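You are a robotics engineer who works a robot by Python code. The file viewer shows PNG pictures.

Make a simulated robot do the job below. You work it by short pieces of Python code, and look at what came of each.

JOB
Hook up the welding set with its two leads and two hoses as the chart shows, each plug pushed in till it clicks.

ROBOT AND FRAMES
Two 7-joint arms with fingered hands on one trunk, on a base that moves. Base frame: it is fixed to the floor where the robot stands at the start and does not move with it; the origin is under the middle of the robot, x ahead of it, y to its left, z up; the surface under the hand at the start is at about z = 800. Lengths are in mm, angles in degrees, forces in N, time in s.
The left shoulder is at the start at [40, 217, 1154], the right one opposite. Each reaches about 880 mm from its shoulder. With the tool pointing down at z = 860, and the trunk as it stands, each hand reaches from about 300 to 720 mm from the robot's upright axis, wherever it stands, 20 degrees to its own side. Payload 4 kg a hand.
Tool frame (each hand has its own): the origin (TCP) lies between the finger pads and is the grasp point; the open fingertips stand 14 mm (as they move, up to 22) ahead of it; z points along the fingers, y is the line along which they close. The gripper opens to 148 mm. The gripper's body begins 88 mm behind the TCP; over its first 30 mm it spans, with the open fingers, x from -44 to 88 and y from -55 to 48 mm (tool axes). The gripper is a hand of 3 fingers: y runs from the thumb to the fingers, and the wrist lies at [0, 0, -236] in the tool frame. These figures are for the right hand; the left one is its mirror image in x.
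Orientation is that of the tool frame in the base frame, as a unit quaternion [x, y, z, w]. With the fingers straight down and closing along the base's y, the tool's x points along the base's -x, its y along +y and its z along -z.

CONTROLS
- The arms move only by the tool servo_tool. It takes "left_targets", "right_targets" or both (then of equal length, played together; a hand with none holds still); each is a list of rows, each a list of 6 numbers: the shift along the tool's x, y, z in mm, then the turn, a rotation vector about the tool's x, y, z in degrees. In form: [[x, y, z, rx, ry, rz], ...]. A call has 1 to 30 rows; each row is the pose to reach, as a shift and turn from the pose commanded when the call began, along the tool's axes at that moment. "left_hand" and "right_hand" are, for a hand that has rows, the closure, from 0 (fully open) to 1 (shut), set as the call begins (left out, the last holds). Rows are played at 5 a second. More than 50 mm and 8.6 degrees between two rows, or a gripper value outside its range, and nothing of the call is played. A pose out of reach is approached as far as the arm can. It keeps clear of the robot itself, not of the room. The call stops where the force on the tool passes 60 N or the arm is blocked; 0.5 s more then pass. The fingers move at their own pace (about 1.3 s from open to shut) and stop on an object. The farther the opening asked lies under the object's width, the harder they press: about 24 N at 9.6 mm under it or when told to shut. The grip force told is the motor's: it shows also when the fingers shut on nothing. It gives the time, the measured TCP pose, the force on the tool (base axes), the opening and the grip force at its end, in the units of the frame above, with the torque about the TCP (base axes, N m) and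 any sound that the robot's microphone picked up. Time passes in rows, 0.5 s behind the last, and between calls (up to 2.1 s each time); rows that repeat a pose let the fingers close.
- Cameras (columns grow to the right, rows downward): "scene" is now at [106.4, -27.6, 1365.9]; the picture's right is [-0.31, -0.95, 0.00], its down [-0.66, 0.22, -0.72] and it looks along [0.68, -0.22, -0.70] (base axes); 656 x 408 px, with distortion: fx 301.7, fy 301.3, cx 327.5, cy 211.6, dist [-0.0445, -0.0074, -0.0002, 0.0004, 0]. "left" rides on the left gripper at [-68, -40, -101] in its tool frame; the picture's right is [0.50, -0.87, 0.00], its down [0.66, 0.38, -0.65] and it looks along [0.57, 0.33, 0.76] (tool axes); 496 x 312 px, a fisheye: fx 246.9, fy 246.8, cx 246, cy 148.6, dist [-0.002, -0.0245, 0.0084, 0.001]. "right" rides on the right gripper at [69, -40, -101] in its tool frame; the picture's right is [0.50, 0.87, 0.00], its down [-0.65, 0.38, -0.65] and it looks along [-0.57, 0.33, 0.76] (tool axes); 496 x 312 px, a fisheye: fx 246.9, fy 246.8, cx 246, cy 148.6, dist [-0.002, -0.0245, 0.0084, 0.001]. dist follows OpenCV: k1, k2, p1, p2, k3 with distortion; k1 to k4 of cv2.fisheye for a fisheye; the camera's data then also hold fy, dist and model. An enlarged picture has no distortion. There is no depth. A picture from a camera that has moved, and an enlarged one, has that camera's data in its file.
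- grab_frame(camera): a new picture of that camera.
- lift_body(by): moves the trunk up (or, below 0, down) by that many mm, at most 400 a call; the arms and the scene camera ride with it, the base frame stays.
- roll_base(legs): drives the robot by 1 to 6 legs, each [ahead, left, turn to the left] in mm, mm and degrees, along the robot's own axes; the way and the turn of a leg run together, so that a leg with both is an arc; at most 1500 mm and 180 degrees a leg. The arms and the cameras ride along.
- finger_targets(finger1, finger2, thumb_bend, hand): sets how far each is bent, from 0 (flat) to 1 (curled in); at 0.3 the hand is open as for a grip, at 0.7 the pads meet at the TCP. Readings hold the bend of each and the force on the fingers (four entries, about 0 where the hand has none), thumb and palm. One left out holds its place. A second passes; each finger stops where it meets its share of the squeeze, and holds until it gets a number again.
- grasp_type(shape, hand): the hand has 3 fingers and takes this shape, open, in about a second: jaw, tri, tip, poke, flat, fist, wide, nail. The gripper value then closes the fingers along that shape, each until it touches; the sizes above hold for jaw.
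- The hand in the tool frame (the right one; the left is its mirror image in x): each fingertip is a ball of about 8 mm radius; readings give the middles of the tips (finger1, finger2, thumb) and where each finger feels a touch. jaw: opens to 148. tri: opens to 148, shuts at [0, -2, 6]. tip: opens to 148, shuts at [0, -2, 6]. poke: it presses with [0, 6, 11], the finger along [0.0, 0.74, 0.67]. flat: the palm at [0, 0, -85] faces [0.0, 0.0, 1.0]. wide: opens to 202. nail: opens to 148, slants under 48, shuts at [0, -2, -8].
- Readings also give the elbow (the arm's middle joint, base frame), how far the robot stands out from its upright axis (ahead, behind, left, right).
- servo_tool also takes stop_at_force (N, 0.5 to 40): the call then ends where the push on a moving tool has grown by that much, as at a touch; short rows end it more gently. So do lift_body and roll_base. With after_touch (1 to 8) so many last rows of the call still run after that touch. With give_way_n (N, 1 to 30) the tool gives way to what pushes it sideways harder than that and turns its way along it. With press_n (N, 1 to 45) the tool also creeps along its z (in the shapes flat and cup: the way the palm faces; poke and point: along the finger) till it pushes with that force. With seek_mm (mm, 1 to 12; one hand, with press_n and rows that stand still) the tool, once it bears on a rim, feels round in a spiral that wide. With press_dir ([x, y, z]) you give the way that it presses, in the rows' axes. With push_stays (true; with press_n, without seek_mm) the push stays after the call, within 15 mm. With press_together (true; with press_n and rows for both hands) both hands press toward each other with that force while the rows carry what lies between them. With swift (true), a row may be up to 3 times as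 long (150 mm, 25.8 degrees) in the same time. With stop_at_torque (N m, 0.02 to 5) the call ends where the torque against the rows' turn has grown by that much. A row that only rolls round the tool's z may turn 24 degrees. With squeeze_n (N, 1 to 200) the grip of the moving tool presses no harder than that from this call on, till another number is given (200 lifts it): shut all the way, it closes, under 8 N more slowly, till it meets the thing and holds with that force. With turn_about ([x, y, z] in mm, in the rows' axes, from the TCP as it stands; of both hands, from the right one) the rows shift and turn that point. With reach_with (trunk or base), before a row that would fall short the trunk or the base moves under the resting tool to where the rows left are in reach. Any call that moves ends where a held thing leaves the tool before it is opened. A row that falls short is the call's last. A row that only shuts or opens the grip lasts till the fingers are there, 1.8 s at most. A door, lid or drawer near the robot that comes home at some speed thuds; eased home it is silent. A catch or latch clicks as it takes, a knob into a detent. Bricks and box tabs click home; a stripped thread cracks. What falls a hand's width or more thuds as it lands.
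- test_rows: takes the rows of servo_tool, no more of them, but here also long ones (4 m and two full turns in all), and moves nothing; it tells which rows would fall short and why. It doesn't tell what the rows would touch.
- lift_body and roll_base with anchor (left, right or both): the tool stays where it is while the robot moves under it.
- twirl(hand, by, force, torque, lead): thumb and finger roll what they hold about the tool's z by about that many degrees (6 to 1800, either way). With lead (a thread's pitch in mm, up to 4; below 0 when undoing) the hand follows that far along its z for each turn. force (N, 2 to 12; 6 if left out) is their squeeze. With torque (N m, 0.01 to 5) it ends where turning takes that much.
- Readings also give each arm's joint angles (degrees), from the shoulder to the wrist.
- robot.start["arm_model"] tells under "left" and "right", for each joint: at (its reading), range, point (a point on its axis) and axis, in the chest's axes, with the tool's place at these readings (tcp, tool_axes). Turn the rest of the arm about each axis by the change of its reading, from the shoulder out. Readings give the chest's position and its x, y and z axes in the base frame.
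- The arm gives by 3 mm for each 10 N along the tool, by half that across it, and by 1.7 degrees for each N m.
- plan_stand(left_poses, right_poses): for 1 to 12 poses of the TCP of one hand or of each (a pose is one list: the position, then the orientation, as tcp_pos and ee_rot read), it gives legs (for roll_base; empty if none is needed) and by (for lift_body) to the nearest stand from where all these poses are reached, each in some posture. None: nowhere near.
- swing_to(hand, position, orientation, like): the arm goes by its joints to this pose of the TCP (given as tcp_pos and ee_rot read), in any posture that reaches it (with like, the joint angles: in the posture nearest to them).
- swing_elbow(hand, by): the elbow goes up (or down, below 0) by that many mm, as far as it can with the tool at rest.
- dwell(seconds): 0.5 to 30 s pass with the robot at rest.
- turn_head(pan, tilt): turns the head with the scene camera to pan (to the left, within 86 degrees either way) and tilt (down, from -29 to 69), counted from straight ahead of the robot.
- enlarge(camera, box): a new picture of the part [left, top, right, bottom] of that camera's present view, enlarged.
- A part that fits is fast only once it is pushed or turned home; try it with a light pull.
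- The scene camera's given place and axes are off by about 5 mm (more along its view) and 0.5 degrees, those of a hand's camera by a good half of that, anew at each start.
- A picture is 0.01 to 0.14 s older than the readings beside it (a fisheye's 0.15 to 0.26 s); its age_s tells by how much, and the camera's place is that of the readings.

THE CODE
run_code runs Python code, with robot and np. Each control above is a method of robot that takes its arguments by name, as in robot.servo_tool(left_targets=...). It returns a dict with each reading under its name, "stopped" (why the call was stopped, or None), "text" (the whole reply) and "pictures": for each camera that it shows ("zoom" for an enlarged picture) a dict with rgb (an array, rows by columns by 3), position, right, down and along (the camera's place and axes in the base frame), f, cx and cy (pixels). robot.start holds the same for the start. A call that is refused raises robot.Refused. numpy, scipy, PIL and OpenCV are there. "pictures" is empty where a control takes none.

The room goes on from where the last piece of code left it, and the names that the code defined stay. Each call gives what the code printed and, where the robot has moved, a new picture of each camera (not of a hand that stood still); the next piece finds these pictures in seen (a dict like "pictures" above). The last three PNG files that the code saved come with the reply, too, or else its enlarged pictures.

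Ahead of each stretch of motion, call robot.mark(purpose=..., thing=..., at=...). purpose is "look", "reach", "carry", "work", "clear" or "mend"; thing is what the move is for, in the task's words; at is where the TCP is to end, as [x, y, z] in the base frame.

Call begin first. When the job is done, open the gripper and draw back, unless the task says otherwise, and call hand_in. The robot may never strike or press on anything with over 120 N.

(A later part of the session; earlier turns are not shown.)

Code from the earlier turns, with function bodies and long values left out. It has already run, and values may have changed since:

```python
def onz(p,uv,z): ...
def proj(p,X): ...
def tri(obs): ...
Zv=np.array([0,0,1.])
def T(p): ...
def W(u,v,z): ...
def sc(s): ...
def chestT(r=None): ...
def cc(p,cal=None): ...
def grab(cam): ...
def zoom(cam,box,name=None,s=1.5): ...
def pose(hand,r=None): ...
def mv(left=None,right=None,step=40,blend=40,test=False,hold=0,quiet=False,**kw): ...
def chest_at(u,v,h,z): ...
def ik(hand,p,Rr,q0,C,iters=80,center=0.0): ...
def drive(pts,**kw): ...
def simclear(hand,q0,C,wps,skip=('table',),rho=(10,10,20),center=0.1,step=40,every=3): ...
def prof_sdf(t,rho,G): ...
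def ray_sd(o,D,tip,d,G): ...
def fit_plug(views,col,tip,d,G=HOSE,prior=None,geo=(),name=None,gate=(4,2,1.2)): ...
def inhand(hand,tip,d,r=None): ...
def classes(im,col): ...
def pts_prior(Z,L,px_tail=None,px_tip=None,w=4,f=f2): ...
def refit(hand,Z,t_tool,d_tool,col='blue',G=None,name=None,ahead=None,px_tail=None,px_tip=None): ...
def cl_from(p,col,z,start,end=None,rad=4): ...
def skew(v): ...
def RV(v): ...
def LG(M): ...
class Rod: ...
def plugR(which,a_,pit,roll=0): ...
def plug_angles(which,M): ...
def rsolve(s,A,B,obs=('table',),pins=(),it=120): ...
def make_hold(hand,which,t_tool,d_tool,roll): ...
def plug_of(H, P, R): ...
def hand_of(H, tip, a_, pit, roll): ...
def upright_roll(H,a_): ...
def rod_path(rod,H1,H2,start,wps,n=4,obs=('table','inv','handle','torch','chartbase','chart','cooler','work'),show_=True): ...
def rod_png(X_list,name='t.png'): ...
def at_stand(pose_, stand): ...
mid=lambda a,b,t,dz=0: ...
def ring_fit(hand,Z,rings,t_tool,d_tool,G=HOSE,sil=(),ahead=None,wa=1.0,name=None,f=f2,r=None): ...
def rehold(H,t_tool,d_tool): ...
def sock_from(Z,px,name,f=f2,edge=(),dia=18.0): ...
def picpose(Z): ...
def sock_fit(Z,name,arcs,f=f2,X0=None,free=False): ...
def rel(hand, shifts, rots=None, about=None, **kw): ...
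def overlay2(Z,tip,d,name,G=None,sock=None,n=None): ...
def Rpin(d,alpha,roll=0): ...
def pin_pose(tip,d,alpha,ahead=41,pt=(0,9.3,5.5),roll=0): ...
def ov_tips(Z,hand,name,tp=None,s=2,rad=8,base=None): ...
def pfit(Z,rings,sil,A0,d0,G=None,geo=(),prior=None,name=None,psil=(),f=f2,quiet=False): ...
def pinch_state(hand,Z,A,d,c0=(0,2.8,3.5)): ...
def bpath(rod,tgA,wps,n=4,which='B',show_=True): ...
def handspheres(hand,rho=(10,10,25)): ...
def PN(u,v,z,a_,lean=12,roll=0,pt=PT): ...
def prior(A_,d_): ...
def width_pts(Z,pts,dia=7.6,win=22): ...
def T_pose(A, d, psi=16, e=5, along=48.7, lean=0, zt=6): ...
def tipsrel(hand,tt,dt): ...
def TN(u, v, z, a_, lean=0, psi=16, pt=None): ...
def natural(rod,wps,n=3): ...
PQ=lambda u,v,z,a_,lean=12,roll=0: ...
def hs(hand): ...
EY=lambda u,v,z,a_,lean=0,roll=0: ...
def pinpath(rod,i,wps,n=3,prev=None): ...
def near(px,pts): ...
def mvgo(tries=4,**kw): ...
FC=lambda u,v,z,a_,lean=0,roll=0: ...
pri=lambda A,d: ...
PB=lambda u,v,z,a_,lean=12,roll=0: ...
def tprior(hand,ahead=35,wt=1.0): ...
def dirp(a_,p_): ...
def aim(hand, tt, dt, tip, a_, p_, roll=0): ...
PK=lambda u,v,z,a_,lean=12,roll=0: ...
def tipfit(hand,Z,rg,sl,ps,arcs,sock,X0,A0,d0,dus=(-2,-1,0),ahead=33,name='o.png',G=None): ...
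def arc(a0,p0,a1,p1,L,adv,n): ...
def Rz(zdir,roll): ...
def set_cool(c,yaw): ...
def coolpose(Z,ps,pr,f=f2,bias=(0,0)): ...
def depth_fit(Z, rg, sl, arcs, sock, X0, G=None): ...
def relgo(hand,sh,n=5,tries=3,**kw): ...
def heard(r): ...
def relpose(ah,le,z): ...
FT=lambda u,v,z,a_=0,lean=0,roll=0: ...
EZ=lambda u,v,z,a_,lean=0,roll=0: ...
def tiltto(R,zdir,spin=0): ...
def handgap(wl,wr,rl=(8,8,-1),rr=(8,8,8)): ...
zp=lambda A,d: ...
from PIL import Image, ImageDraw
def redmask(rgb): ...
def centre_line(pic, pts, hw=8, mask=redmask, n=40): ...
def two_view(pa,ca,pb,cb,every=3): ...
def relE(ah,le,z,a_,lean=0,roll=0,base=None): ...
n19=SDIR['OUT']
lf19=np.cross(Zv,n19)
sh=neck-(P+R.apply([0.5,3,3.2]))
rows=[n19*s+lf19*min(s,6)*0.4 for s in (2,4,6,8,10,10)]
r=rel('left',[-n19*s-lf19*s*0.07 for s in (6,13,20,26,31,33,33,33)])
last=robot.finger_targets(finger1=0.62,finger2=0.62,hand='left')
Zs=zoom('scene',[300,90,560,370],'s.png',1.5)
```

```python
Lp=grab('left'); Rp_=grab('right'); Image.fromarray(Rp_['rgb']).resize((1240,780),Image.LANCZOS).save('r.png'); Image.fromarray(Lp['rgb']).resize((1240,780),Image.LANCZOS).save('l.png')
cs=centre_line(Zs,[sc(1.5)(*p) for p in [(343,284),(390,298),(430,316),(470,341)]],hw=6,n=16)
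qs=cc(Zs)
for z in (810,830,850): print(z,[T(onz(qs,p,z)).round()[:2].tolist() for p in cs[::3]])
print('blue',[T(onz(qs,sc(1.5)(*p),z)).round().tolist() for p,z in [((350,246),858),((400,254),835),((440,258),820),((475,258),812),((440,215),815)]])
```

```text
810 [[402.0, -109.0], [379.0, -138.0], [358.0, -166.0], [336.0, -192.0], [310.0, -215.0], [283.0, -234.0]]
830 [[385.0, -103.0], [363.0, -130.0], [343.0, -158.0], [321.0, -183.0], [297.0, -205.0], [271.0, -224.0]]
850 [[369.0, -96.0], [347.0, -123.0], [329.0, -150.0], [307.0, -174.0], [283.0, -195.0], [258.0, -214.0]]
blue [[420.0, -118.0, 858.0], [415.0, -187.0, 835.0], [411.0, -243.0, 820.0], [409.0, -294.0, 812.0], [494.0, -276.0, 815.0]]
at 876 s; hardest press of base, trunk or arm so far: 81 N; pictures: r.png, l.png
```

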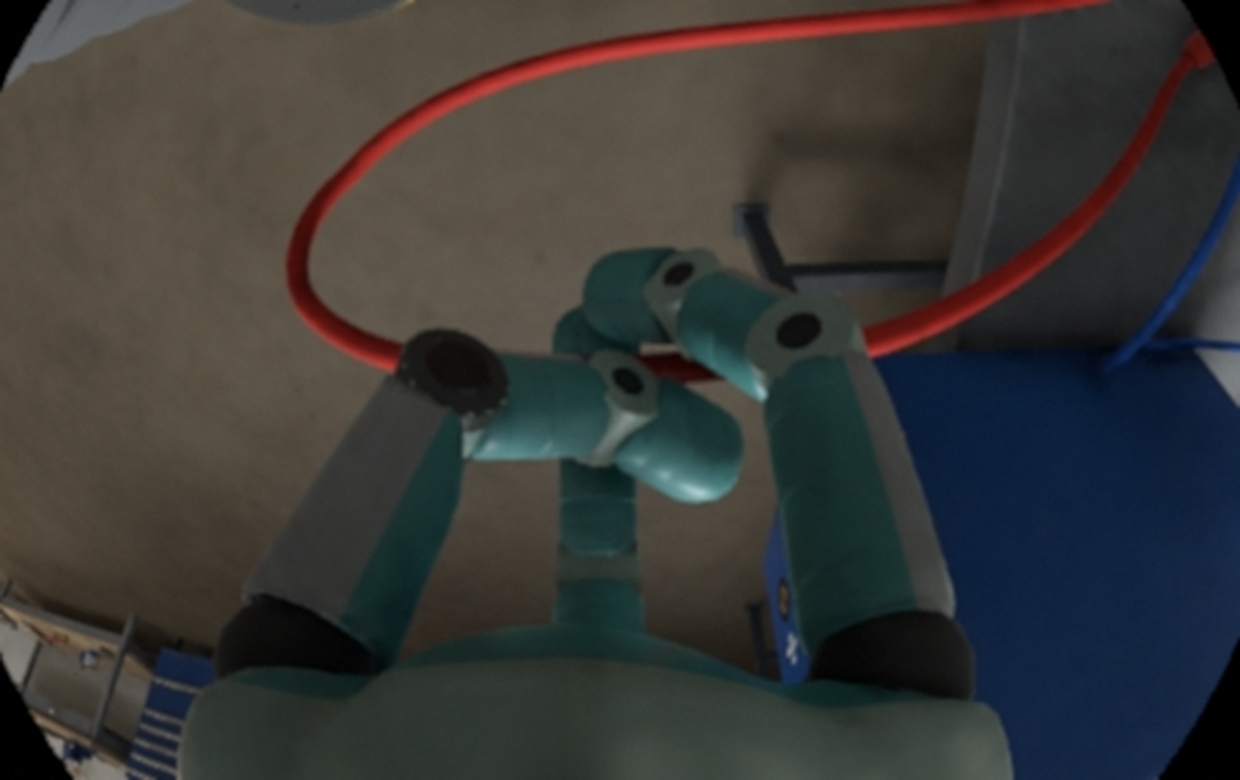

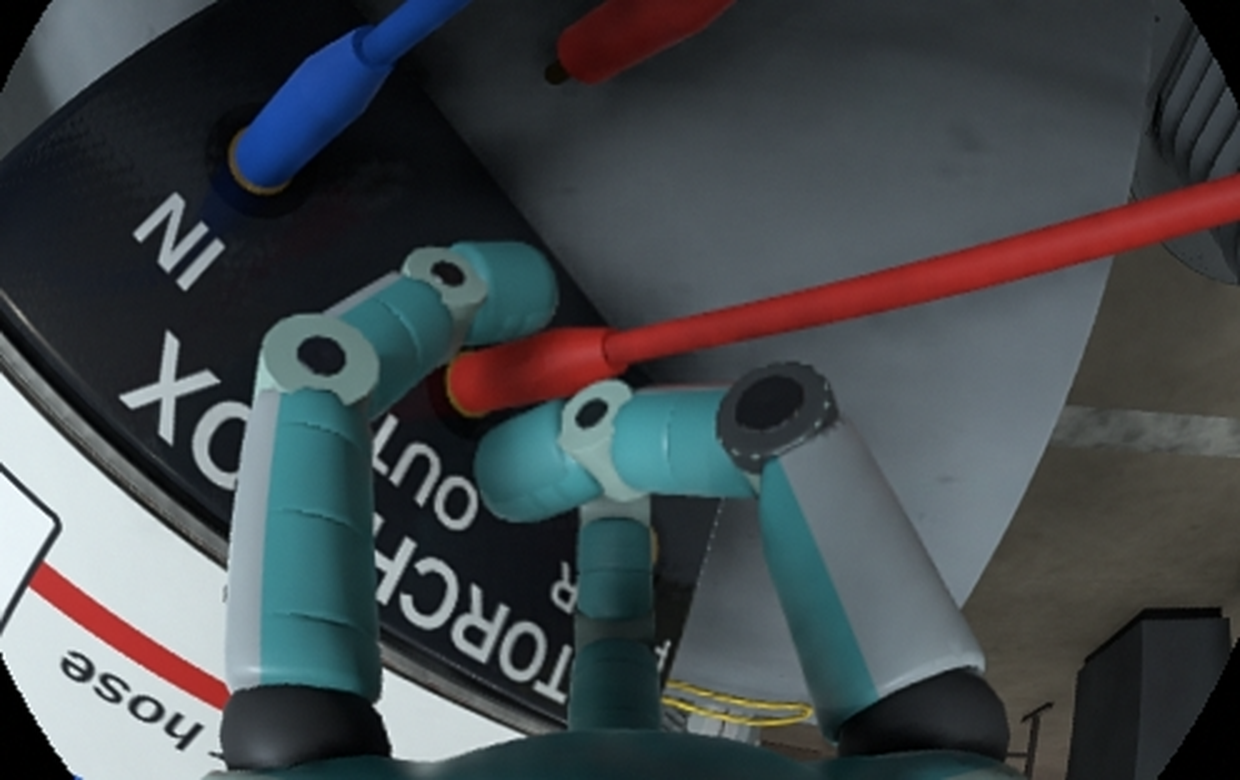

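```python
cr=centre_line(Rp_,np.array([(885,338),(980,295),(1080,228),(1140,150),(1182,70)])/2.5,hw=7,n=60)
def two_view(pa,ca,pb,cb,every=3,zr=(780,960)):
    qa,qb=cc(pa),cc(pb); out=[]
    for p in ca[::every]:
        best=None
        for z in np.arange(zr[0],zr[1],0.5):
            X=onz(qa,p,z); u_=np.array(proj(qb,X)).ravel()[:2]; seg=cb[1:]-cb[:-1]; t=np.clip(((u_-cb[:-1])*seg).sum(1)/(seg**2).sum(1),0,1); dd=np.linalg.norm(cb[:-1]+t[:,None]*seg-u_,axis=1).min()
            if best is None or dd<best[0]: best=(dd,X)
        if best[0]<1.0: out.append(T(best[1]))
    return np.array(out)
print(two_view(Zs,cs,Rp_,cr,every=1).round())
ql=cc(Lp); print('tip',T(onz(ql,np.array([553,74])/2.5,808)),'face',T(onz(ql,np.array([585,55])/2.5,809.5)),T(onz(ql,np.array([680,8])/2.5,811)))
```

```text
[[ 383. -114.  824.]
 [ 368. -120.  832.]
 [ 354. -126.  841.]
 [ 340. -132.  852.]
 [ 328. -138.  859.]
 [ 316. -143.  866.]
 [ 304. -148.  874.]
 [ 293. -154.  880.]
 [ 281. -158.  888.]
 [ 271. -163.  892.]
 [ 259. -167.  898.]
 [ 247. -169.  905.]
 [ 238. -174.  907.]
 [ 228. -177.  910.]
 [ 221. -183.  910.]]
tip [445.2 -77.1 808. ] face [434.3 -81.3 809.5] [408.2 -90.2 811. ]
at 876 s; hardest press of base, trunk or arm so far: 81 N; pictures: none, as the robot has not moved
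```

```python
P,R=pose('left')
w=[(P+W(-15,-4,38),R),EZ(365,-85,912,22,2),EZ(352,-119,886,24,-14)]
simclear('left',np.array(last['left_joint angles'],float),chestT(last),w+[EZ(345,-122,848,24,-14)],rho=(20,20,-1),every=3)
robot.mark(purpose='reach',thing='red hose',at=[float(x) for x in EZ(345,-122,848,24,-14)[0]])
r=mvgo(left=w,step=25,blend=15,hold=1)
Lp=grab('left'); Image.fromarray(Lp['rgb']).resize((1240,780),Image.LANCZOS).save('l.png')
Rp_=grab('right'); Image.fromarray(Rp_['rgb']).resize((1240,780),Image.LANCZOS).save('r.png')
```

```text
0 tcp [411. -37. 881.] err 0 q [ 79.   6. -96.  64.  90. -98. 129.] mg 29 elb [ 240.  196. 1157.] [(35, 'torch', 'finger'), (39, 'chartbase', 'finger')]
3 tcp [365. -84. 903.] err 0 q [  80.    0.  -88.   50.  110. -102.  123.] mg 23 elb [ 228.  160. 1168.] [(80, 'chart', 'finger'), (80, 'chartbase', 'finger')]
6 tcp [ 343. -123.  857.] err 10 q [  74.  -12.  -75.   17.  113. -101.  102.] mg 11 elb [ 183.   92. 1145.] [(90, 'inv', 'cam'), (91, 'chart', 'body')]
7 tcp [ 340. -124.  843.] err 11 q [  72.  -13.  -68.   17.  105. -101.  101.] mg 10 elb [ 180.   92. 1136.] [(90, 'inv', 'cam'), (92, 'chart', 'body')]
worst (35, 'torch', 'finger', 0)
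left at [ 352.2 -116.2  884.4] err [5.1 5.  3.3] deg 2.8 elbow [ 176.6   83.9 1166.5] q [77.9, -14.4, -76.4, 12.6, 114.2, -103.5, 100.9]
t 878.0 stopped: None | base [-211.  116.] -19.2 | L [ 352.2 -116.2  884.4] F [ 0.1  0.3 -0.1] | R [ 114.1 -173.7  931.7] F [ 0.   0.2 -0.8]
   > left hand out of reach, approached as far as the arm can: row 8 (row 8: the arm is stretched; short by 9.0 mm and 3.0 degrees)
at 878 s; hardest press of base, trunk or arm so far: 81 N; pictures: scene, left, l.png, r.png
```

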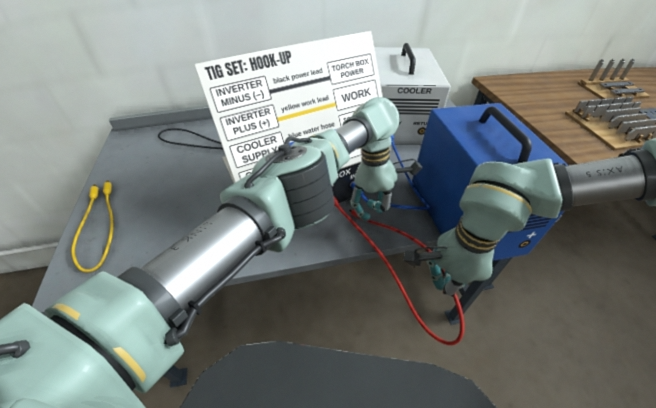

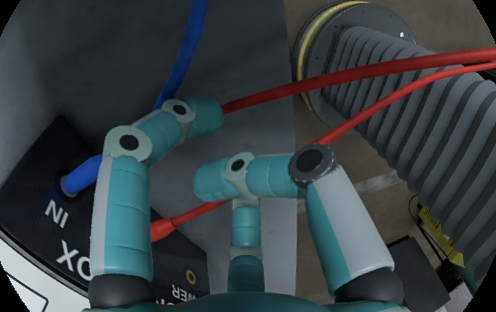

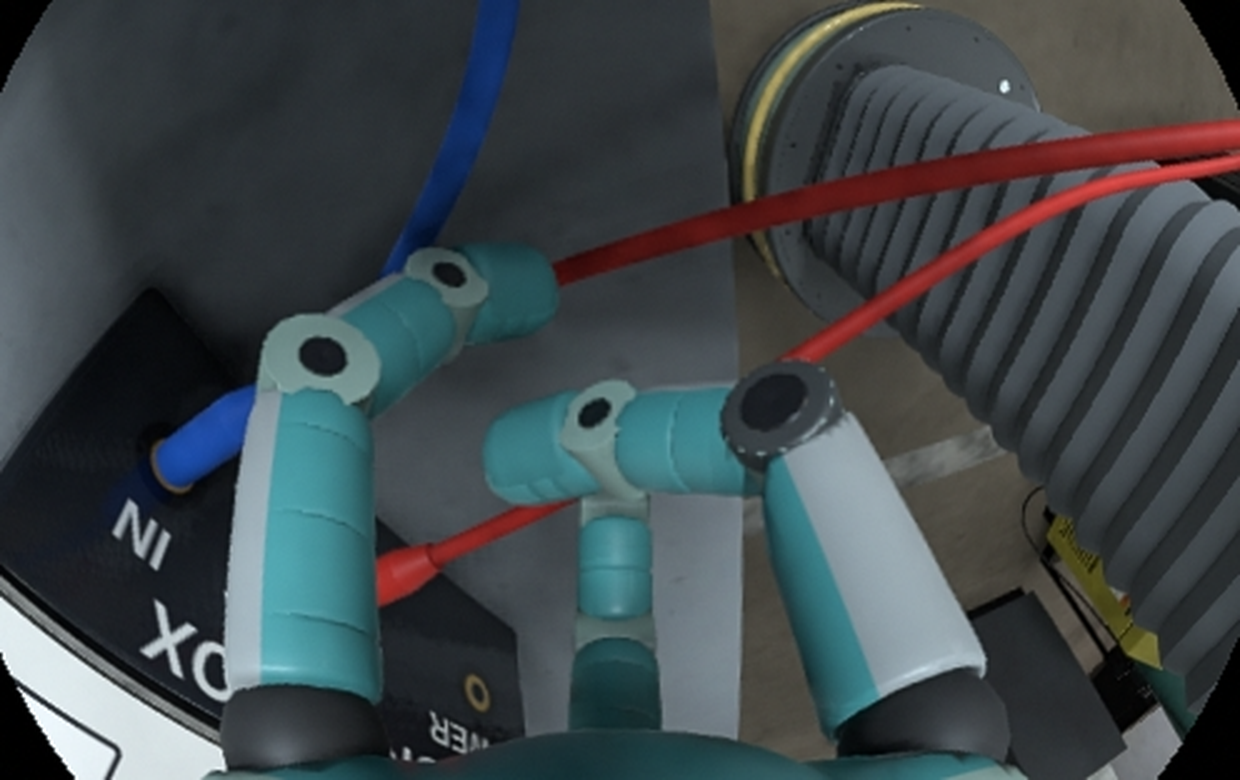

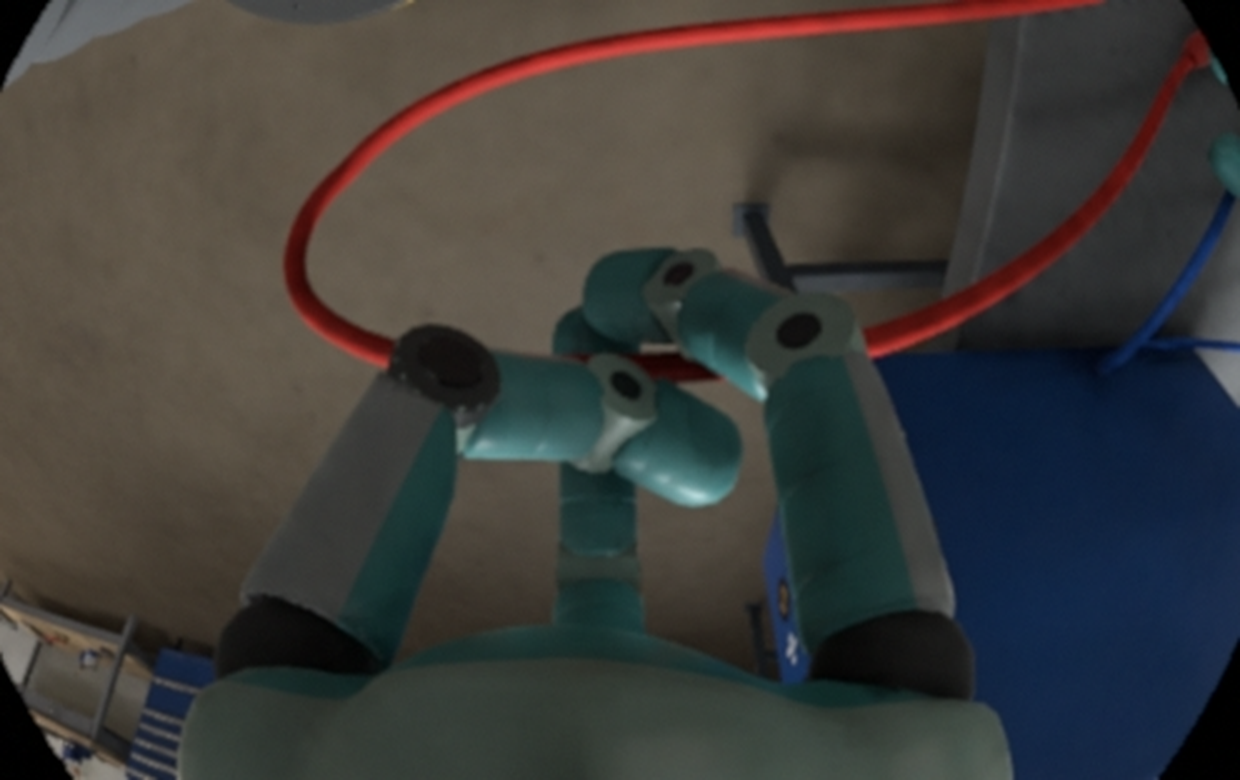

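```python
cl=centre_line(Lp,np.array([(565,270),(700,231),(850,190),(1050,157),(1200,136)])/2.5,hw=8,n=22)
cr=centre_line(Rp_,np.array([(885,338),(980,295),(1080,228),(1140,150),(1182,70)])/2.5,hw=7,n=60)
print(two_view(Lp,cl,Rp_,cr,every=1).round())
cl2=centre_line(Lp,np.array([(565,270),(700,231),(850,190),(1050,157),(1200,136)])/2.5,hw=8,n=60)
print(two_view(Zs,cs,Lp,cl2,every=1).round())
C=chestT(last); qL=np.array(last['left_joint angles'],float)
for ln,ro in ((-10,-8),(-6,-10),(-12,-14)): simclear('left',qL,C,[EZ(320,-133,866,22,ln,ro)],rho=(20,20,-1),every=100)
```

```text
[[ 361. -116.  840.]
 [ 353. -120.  844.]
 [ 345. -123.  850.]
 [ 338. -126.  854.]
 [ 331. -129.  859.]
 [ 325. -132.  864.]
 [ 319. -134.  868.]
 [ 313. -137.  872.]
 [ 307. -139.  875.]
 [ 302. -142.  878.]
 [ 296. -144.  882.]
 [ 291. -146.  886.]
 [ 285. -148.  889.]
 [ 280. -150.  892.]
 [ 274. -152.  896.]
 [ 268. -154.  899.]
 [ 262. -156.  902.]
 [ 256. -158.  906.]
 [ 249. -160.  909.]
 [ 242. -162.  912.]
 [ 234. -164.  916.]
 [ 226. -167.  920.]]
[[ 360. -117.  842.]
 [ 347. -123.  850.]
 [ 334. -129.  859.]
 [ 322. -134.  868.]
 [ 309. -140.  876.]
 [ 297. -144.  884.]
 [ 285. -149.  891.]
 [ 273. -153.  898.]
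 [ 262. -157.  905.]
 [ 251. -161.  910.]
 [ 239. -163.  916.]
 [ 229. -167.  921.]]
0 tcp [ 331. -127.  873.] err 0 q [ 74.  -4. -79.  40. 111. -98. 113.] mg 19 elb [ 210.  138. 1138.] [(85, 'inv', 'cam'), (110, 'chart', 'body')]
1 tcp [ 316. -136.  861.] err 0 q [ 72.  -1. -80.  49. 107. -92. 116.] mg 22 elb [ 215.  157. 1123.] [(83, 'inv', 'cam'), (124, 'chart', 'body')]
worst (83, 'inv', 'cam', 1)
0 tcp [ 331. -127.  873.] err 0 q [ 74.  -2. -81.  45. 109. -96. 116.] mg 21 elb [ 215.  148. 1136.] [(85, 'inv', 'cam'), (114, 'chart', 'body')]
1 tcp [ 316. -136.  861.] err 0 q [ 72.   1. -83.  56. 102. -89. 121.] mg 24 elb [ 220.  169. 1122.] [(84, 'inv', 'cam'), (131, 'chart', 'body')]
worst (84, 'inv', 'cam', 1)
0 tcp [ 331. -128.  873.] err 0 q [ 73.  -1. -79.  46. 110. -94. 113.] mg 22 elb [ 218.  157. 1131.] [(92, 'inv', 'cam'), (108, 'chart', 'body')]
1 tcp [ 316. -136.  861.] err 0 q [ 70.   4. -79.  57. 105. -86. 114.] mg 27 elb [ 223.  186. 1111.] [(96, 'inv', 'cam'), (120, 'chart', 'body')]
worst (92, 'inv', 'cam', 0)
at 878 s; hardest press of base, trunk or arm so far: 81 N; pictures: none, as the robot has not moved
```

```python
w=[EZ(331,-128,884,22,-14,-12),EZ(327,-131,863,22,-15,-12)]
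r=mvgo(left=w,step=12,blend=8,hold=1); hs('left')
Z=zoom('left',[150,50,340,200],'z0.png',2)
last=robot.finger_targets(finger1=0.73,finger2=0.73,thumb_bend=0.9,hand='left'); hs('left')
Z=zoom('left',[150,50,340,200],'z.png',2)
```

```text
left at [ 319.2 -129.2  858.9] err [-3.1  4.8  0.6] deg 0.2 elbow [ 215.9  182.8 1112.3] q [69.9, 2.9, -77.7, 52.2, 109.1, -89.1, 111.1]
t 880.0 stopped: None | base [-211.  116.] -19.2 | L [ 319.2 -129.2  858.9] F [-0.6  0.1  0.3] | R [ 113.9 -174.   931.8] F [-0.5  0.3 -0.6]
   left bend [0.62, 0.62, 0.9] ff [0.0, 0.0, 0.0, 0.0, 0.0] tips [[-19.7, 11.3, 6.4], [20.0, 11.3, 5.8], [0.5, 21.0, -20.7]] touch None force [-0.6  0.1  0.3] tq [32.1 31.1 20. ]
   left bend [0.71, 0.71, 0.94] ff [0.0, 0.0, 0.0, 0.0, 0.0] tips [[-5.7, 2.1, 4.1], [6.4, 2.2, 4.4], [0.1, 22.1, -23.5]] touch None force [-0.4  0.1  0.2] tq [-6.  19.1 10. ]
at 882 s; hardest press of base, trunk or arm so far: 81 N; pictures: scene, left, z0.png, z.png
```

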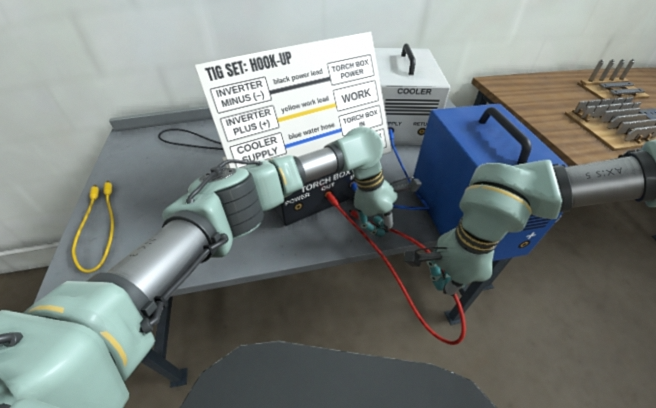

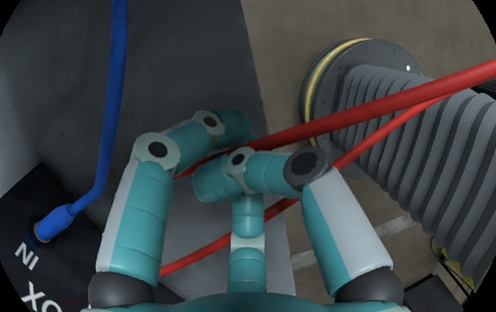

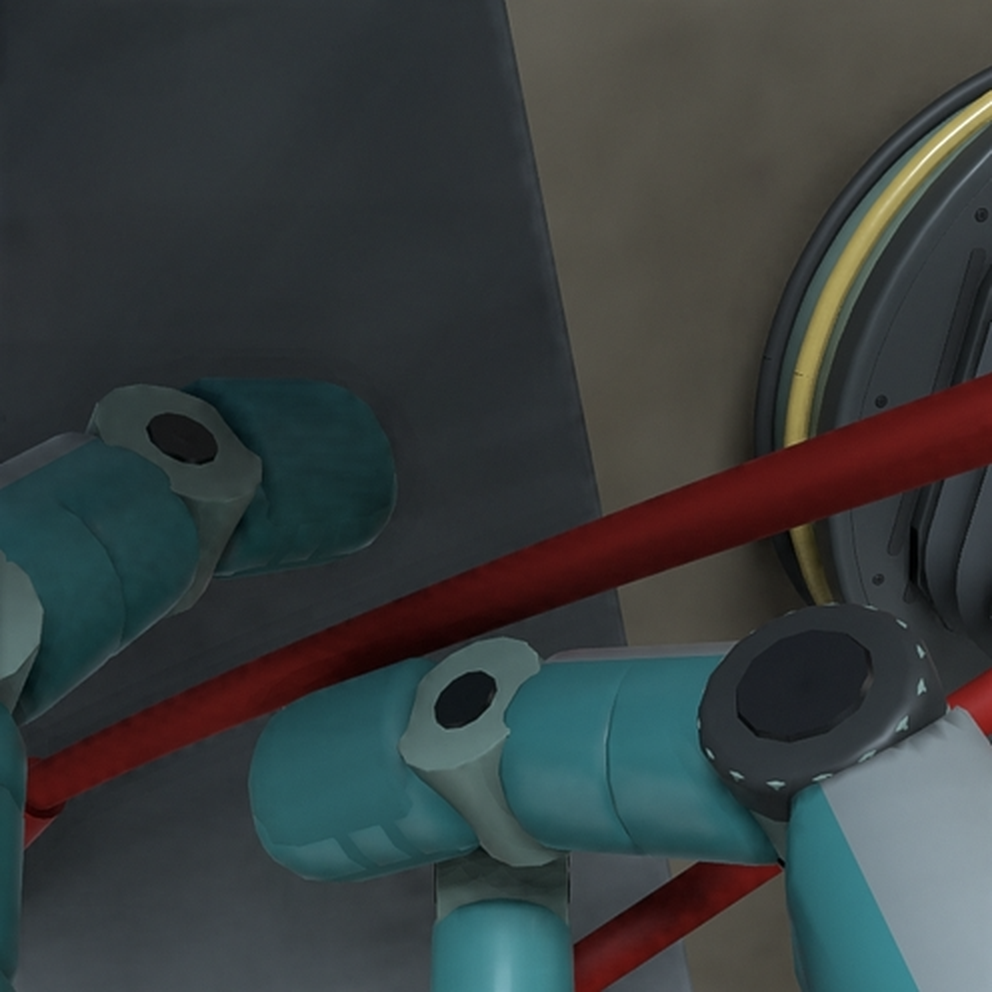

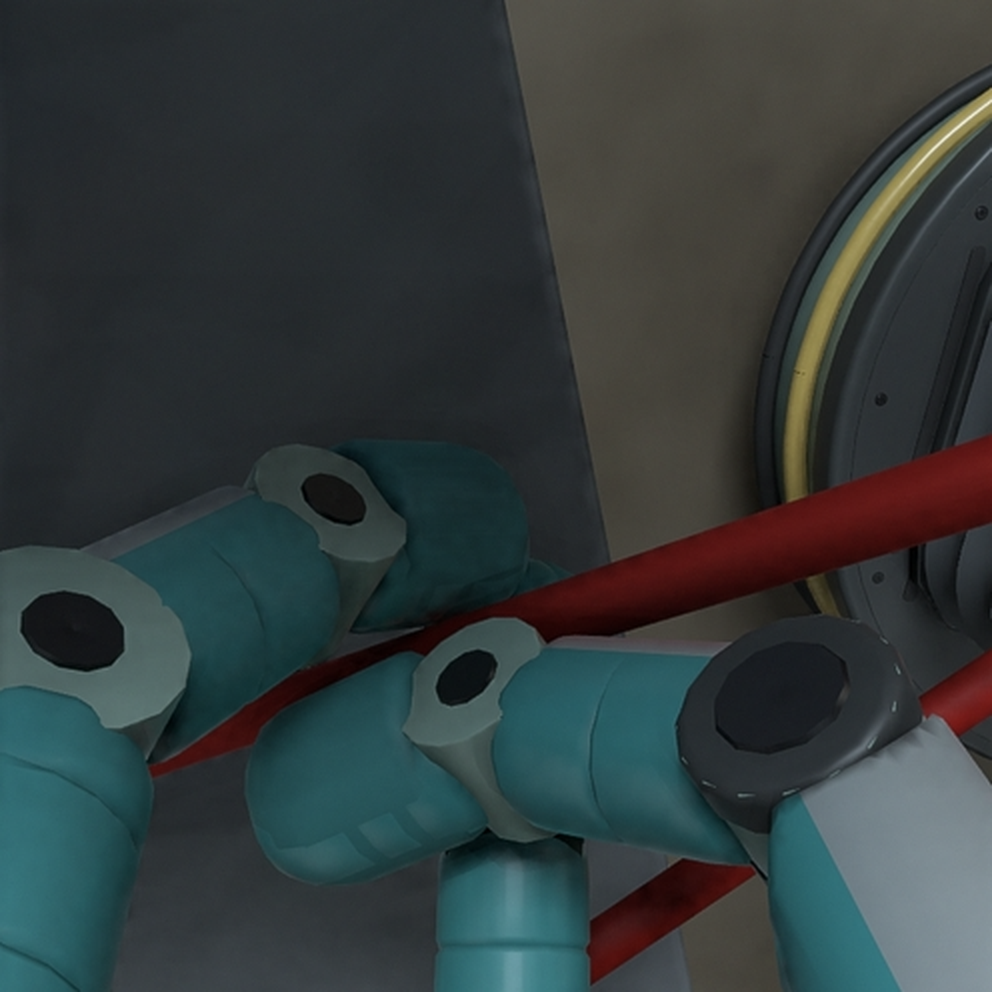

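```python
C=chestT(last); qL=np.array(last['left_joint angles'],float); qR=np.array(last['right_joint angles'],float)
wl=[EZ(322,-138,940,18,0,-8),EZ(335,-155,1010,10,18,-4),EZ(345,-160,1048,6,25,0)]; wr=[EZ(108,-178,915,-20,10),EZ(95,-180,880,-5,25)]
simclear('left',qL,C,wl,rho=(8,8,-1),every=3); simclear('right',qR,C,wr,rho=(8,8,-1),every=3)
r=mv(left=wl,right=wr,step=20,blend=20,test=True)
```

```text
0 tcp [ 317. -131.  881.] err 0 q [ 72.   3. -80.  55. 108. -91. 116.] mg 26 elb [ 226.  180. 1130.] [(95, 'inv', 'cam'), (124, 'chart', 'body')]
3 tcp [ 327. -149.  975.] err 0 q [  86.   -4.  -88.   62.  106. -103.  131.] mg 19 elb [ 223.  138. 1209.] [(61, 'inv', 'cam'), (143, 'handle', 'cam')]
6 tcp [ 344. -160. 1041.] err 0 q [  93.   -9.  -92.   59.  105. -111.  130.] mg 14 elb [ 205.  106. 1254.] [(72, 'inv', 'cam'), (127, 'handle', 'cam')]
worst (61, 'inv', 'cam', 3)
0 tcp [ 110. -173.  929.] err 0 q [ 104.   36. -123.  125. -120.   74. -101.] mg 19 elb [ -19. -386. 1293.] [(119, 'inv', 'finger'), (231, 'handle', 'finger')]
3 tcp [  99. -179.  889.] err 0 q [  97.   39. -130.  137. -156.   76.  -98.] mg 7 elb [ -31. -400. 1253.] [(125, 'inv', 'finger'), (249, 'handle', 'fore')]
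5 tcp [  94. -180.  873.] err 59 q [  87.   44. -126.  140. -163.   83. -106.] mg 1 elb [ -61. -418. 1205.] [(154, 'inv', 'finger'), (267, 'handle', 'fore')]
worst (119, 'inv', 'finger', 0)
11 rows; right hand would fall short: row 10, 11 (row 10: joint 5 at its end (1 is at the shoulder); short by 5.0 mm and 3.0 degrees; another posture of the arm reaches the last pose; with reach_with the robot looks for a place from which the rows are in reach)
left fingertips at the last pose, as now bent (base frame): [[281.0, -263.0, 1038.0], [283.0, -251.0, 1038.0], [288.0, -258.0, 1073.0]]
right fingertips at the last pose, as now bent (base frame): [[41.0, -195.0, 869.0], [37.0, -204.0, 870.0], [43.0, -202.0, 909.0]]
at 882 s; hardest press of base, trunk or arm so far: 81 N; pictures: scene
```

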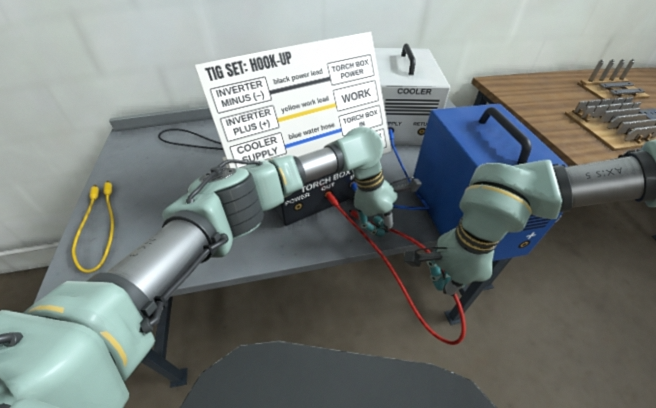

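```python
wl=[EZ(322,-138,940,18,0,-8),EZ(345,-152,1005,10,16,-4),EZ(372,-158,1038,6,22,-2)]; wr=[EZ(108,-178,920,-20,4),EZ(98,-180,905,-8,10)]
r=mv(left=wl,right=wr,step=20,blend=20,test=True)
if 'every row is in reach' in r['text']:
    robot.mark(purpose='carry',thing='red hose',at=[float(x) for x in wl[-1][0]])
    last=robot.finger_targets(thumb_bend=0.865,hand='right'); hs('right')
    r=mvgo(left=wl,right=wr,step=20,blend=20,hold=1); hs('left'); hs('right')
    Z=zoom('left',[130,50,340,220],'z.png',2)
```

```text
11 rows; every row is in reach
left fingertips at the last pose, as now bent (base frame): [[306.0, -270.0, 1028.0], [309.0, -258.0, 1028.0], [315.0, -264.0, 1062.0]]
right fingertips at the last pose, as now bent (base frame): [[42.0, -195.0, 894.0], [37.0, -204.0, 895.0], [53.0, -206.0, 931.0]]
   right bend [0.72, 0.72, 0.88] ff [0.0, 0.0, 0.1, 0.0, 0.1] tips [[5.1, 1.4, 3.3], [-4.9, 1.9, 4.4], [-0.3, 19.0, -21.3]] touch None force [-0.1  0.4 -0.1] tq [-28.6  -9.    0. ]
left at [ 370.3 -160.5 1028.1] err [-0.3 -2.1 -2.8] deg 0.3 elbow [ 208.6  112.4 1243.1] q [91.2, -8.4, -88.5, 53.7, 102.7, -108.0, 122.2]
right at [  95.3 -178.7  898.2] err [ 0.1  0.9 -0.2] deg 0.3 elbow [ -28.3 -395.8 1278.9] q [101.9, 37.7, -129.5, 133.0, -137.0, 70.8, -108.8]
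t 886.0 stopped: None | base [-211.  116.] -19.2 | L [ 370.3 -160.5 1028.1] F [-1.1 -0.8 -1. ] | R [  95.3 -178.7  898.2] F [ 0.4 -0.4  0.6]
   left bend [0.72, 0.72, 0.92] ff [0.1, 0.0, 0.1, 0.1, 0.0] tips [[-4.6, 1.7, 3.6], [5.4, -0.4, 2.5], [0.5, 21.7, -25.7]] touch None force [-1.1 -0.8 -1. ] tq [ -3.5 -22.1  10. ]
   right bend [0.72, 0.72, 0.87] ff [0.1, 0.0, 0.1, 0.0, 0.0] tips [[5.1, 1.4, 3.3], [-4.8, 2.6, 3.1], [0.5, 17.9, -23.2]] touch None force [ 0.4 -0.4  0.6] tq [ 15.6 -16.1  10. ]
at 887 s; hardest press of base, trunk or arm so far: 81 N; pictures: scene, right, left, z.png
```

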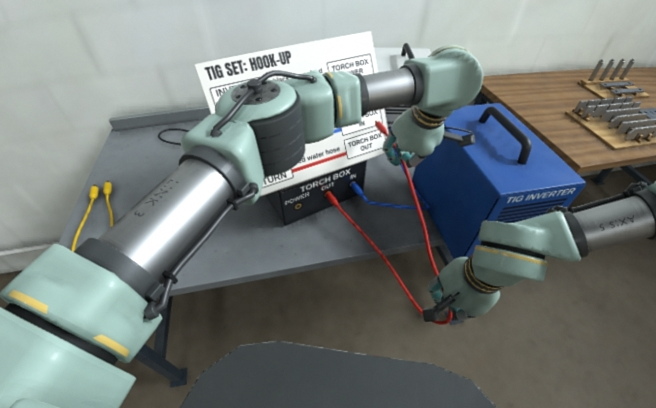

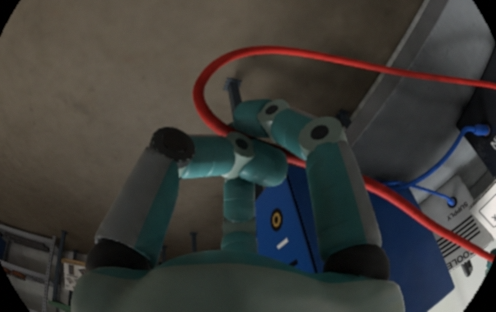

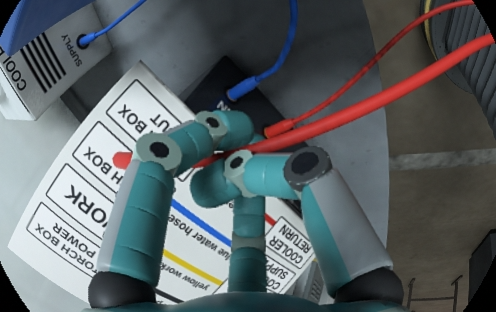

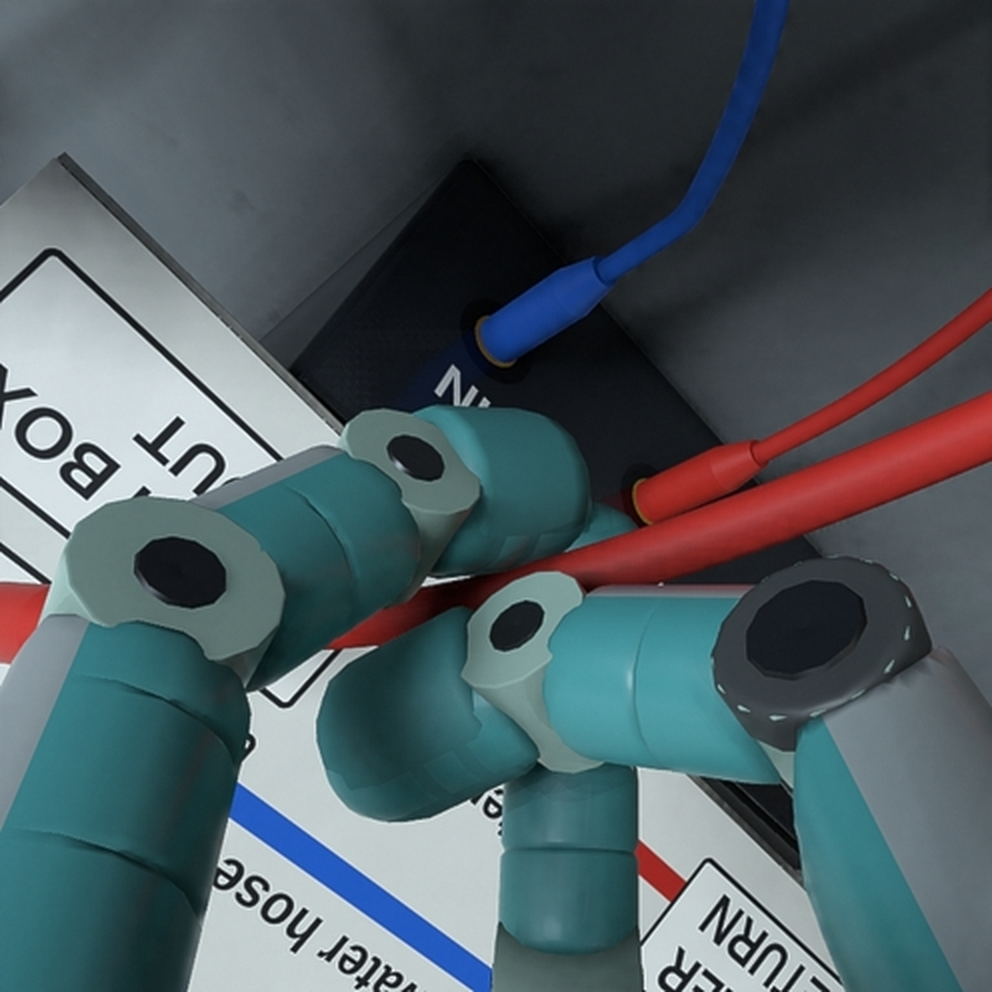

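```python
C=chestT(last); qL=np.array(last['left_joint angles'],float); qR=np.array(last['right_joint angles'],float)
b=(-205,-5,-24); Cb=chest_at(*b,1235)
qL2,e=ik('left',*pose('left'),qL,Cb); qR2,e2=ik('right',*pose('right'),qR,Cb); print(qL2.round(),e,qR2.round(),e2)
q_=simclear('left',qL2,Cb,[EZ(455,-205,1050,-8,22,0)],rho=(8,8,-1),every=1)
qs=cc(grab('scene')); ql=cc(grab('left'))
print('plug',T(tri([qs,ql],[np.array([379,125.]),np.array([116,160.])])) if False else '')
```

```text
[  93.   19.  -92.   91.  107. -112.  139.] 0.05387923339557819 [  96.   14. -120.  131. -138.   79.  -95.] 0.014397723927904171
0 tcp [ 386. -169. 1031.] err 0 q [  92.   18.  -91.   87.  106. -111.  133.] mg 39 elb [ 281.  110. 1247.] [(67, 'inv', 'cam'), (124, 'handle', 'cam')]
1 tcp [ 417. -185. 1036.] err 0 q [  90.   16.  -87.   78.  103. -110.  119.] mg 39 elb [ 278.   95. 1239.] [(66, 'inv', 'cam'), (114, 'handle', 'cam')]
2 tcp [ 441. -198. 1041.] err 0 q [  89.   13.  -84.   69.  101. -108.  107.] mg 36 elb [ 274.   79. 1235.] [(56, 'inv', 'finger'), (102, 'chart', 'finger')]
3 tcp [ 454. -205. 1043.] err 0 q [  89.   11.  -83.   64.   99. -106.  101.] mg 34 elb [ 271.   69. 1234.] [(52, 'inv', 'finger'), (95, 'chart', 'finger')]
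worst (52, 'inv', 'finger', 3)
plug 
at 887 s; hardest press of base, trunk or arm so far: 81 N; pictures: none, as the robot has not moved
```

```python
Zs=zoom('scene',[355,105,435,185],'s.png',1.5); Zl=zoom('left',[85,130,165,195],'z.png',1.5)
```

```text
at 887 s; hardest press of base, trunk or arm so far: 81 N; pictures: s.png, z.png
```

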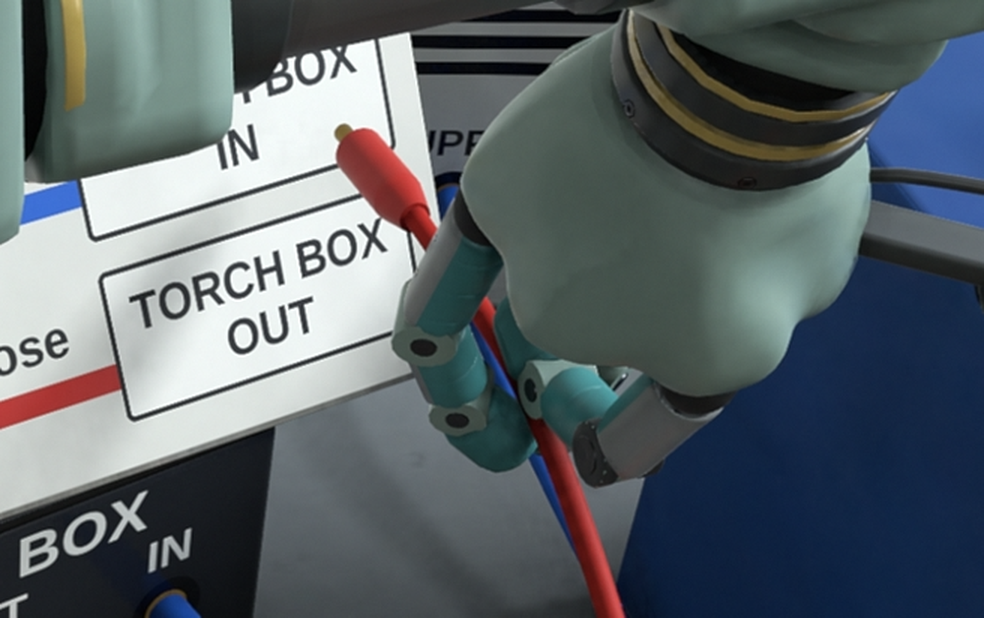

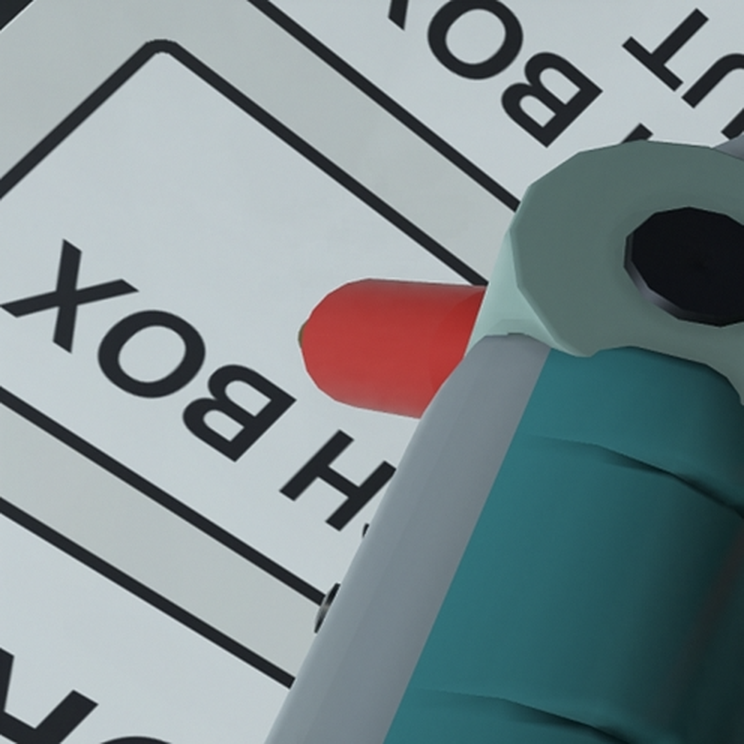

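```python
X,e=tri([(cc(Zs),sc(1.5)(343,130)),(cc(Zl),sc(1.5)(318,338))]); print('tip',T(X),e)
robot.mark(purpose='carry',thing='red hose',at=[float(x) for x in EZ(450,-212,1050,-8,22,0)[0]])
drive([b],anchor='both')
r=mvgo(left=[EZ(410,-200,1046,-6,22,0),EZ(440,-214,1050,-9,22,0)],step=14,hold=1,stop_at_force=8); hs('left'); hs('right')
Z=zoom('left',[130,50,340,220],'z.png',2)
```

```text
tip [ 524.7 -151.4 1033.6] [0.1, 0.1]
t 890.3 stopped: None | base [-205.    2.] -23.6 | L [ 372.3 -153.5 1027.3] F [-0.9 -0.4 -0.5] | R [  97.4 -172.8  897.6] F [ 0.4 -0.8 -0.1]
left at [ 440.1 -214.  1043.7] err [ 1.6 -0.2  0.8] deg 0.2 elbow [ 267.5   69.2 1242.5] q [91.1, 10.8, -85.2, 66.8, 101.7, -106.2, 104.1]
t 894.8 stopped: None | base [-205.    2.] -23.6 | L [ 440.1 -214.  1043.7] F [-1.2  0.8 -0.8] | R [  97.3 -172.9  897.7] F [ 0.4 -0.4  0.9]
   left bend [0.72, 0.72, 0.93] ff [0.0, 0.0, 0.0, 0.0, 0.1] tips [[-4.6, 1.7, 3.6], [5.2, 1.1, 3.1], [-0.6, 21.4, -25.6]] touch None force [-1.2  0.8 -0.8] tq [ 31.1 -32.1   0. ]
   right bend [0.72, 0.72, 0.87] ff [0.0, 0.0, 0.0, 0.1, 0.0] tips [[5.1, 1.4, 3.3], [-4.8, 2.6, 3.1], [0.0, 18.3, -22.3]] touch None force [ 0.4 -0.4  0.9] tq [ -6.5 -12.5 -20. ]
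at 895 s; hardest press of base, trunk or arm so far: 81 N; pictures: scene, right, left, z.png
```

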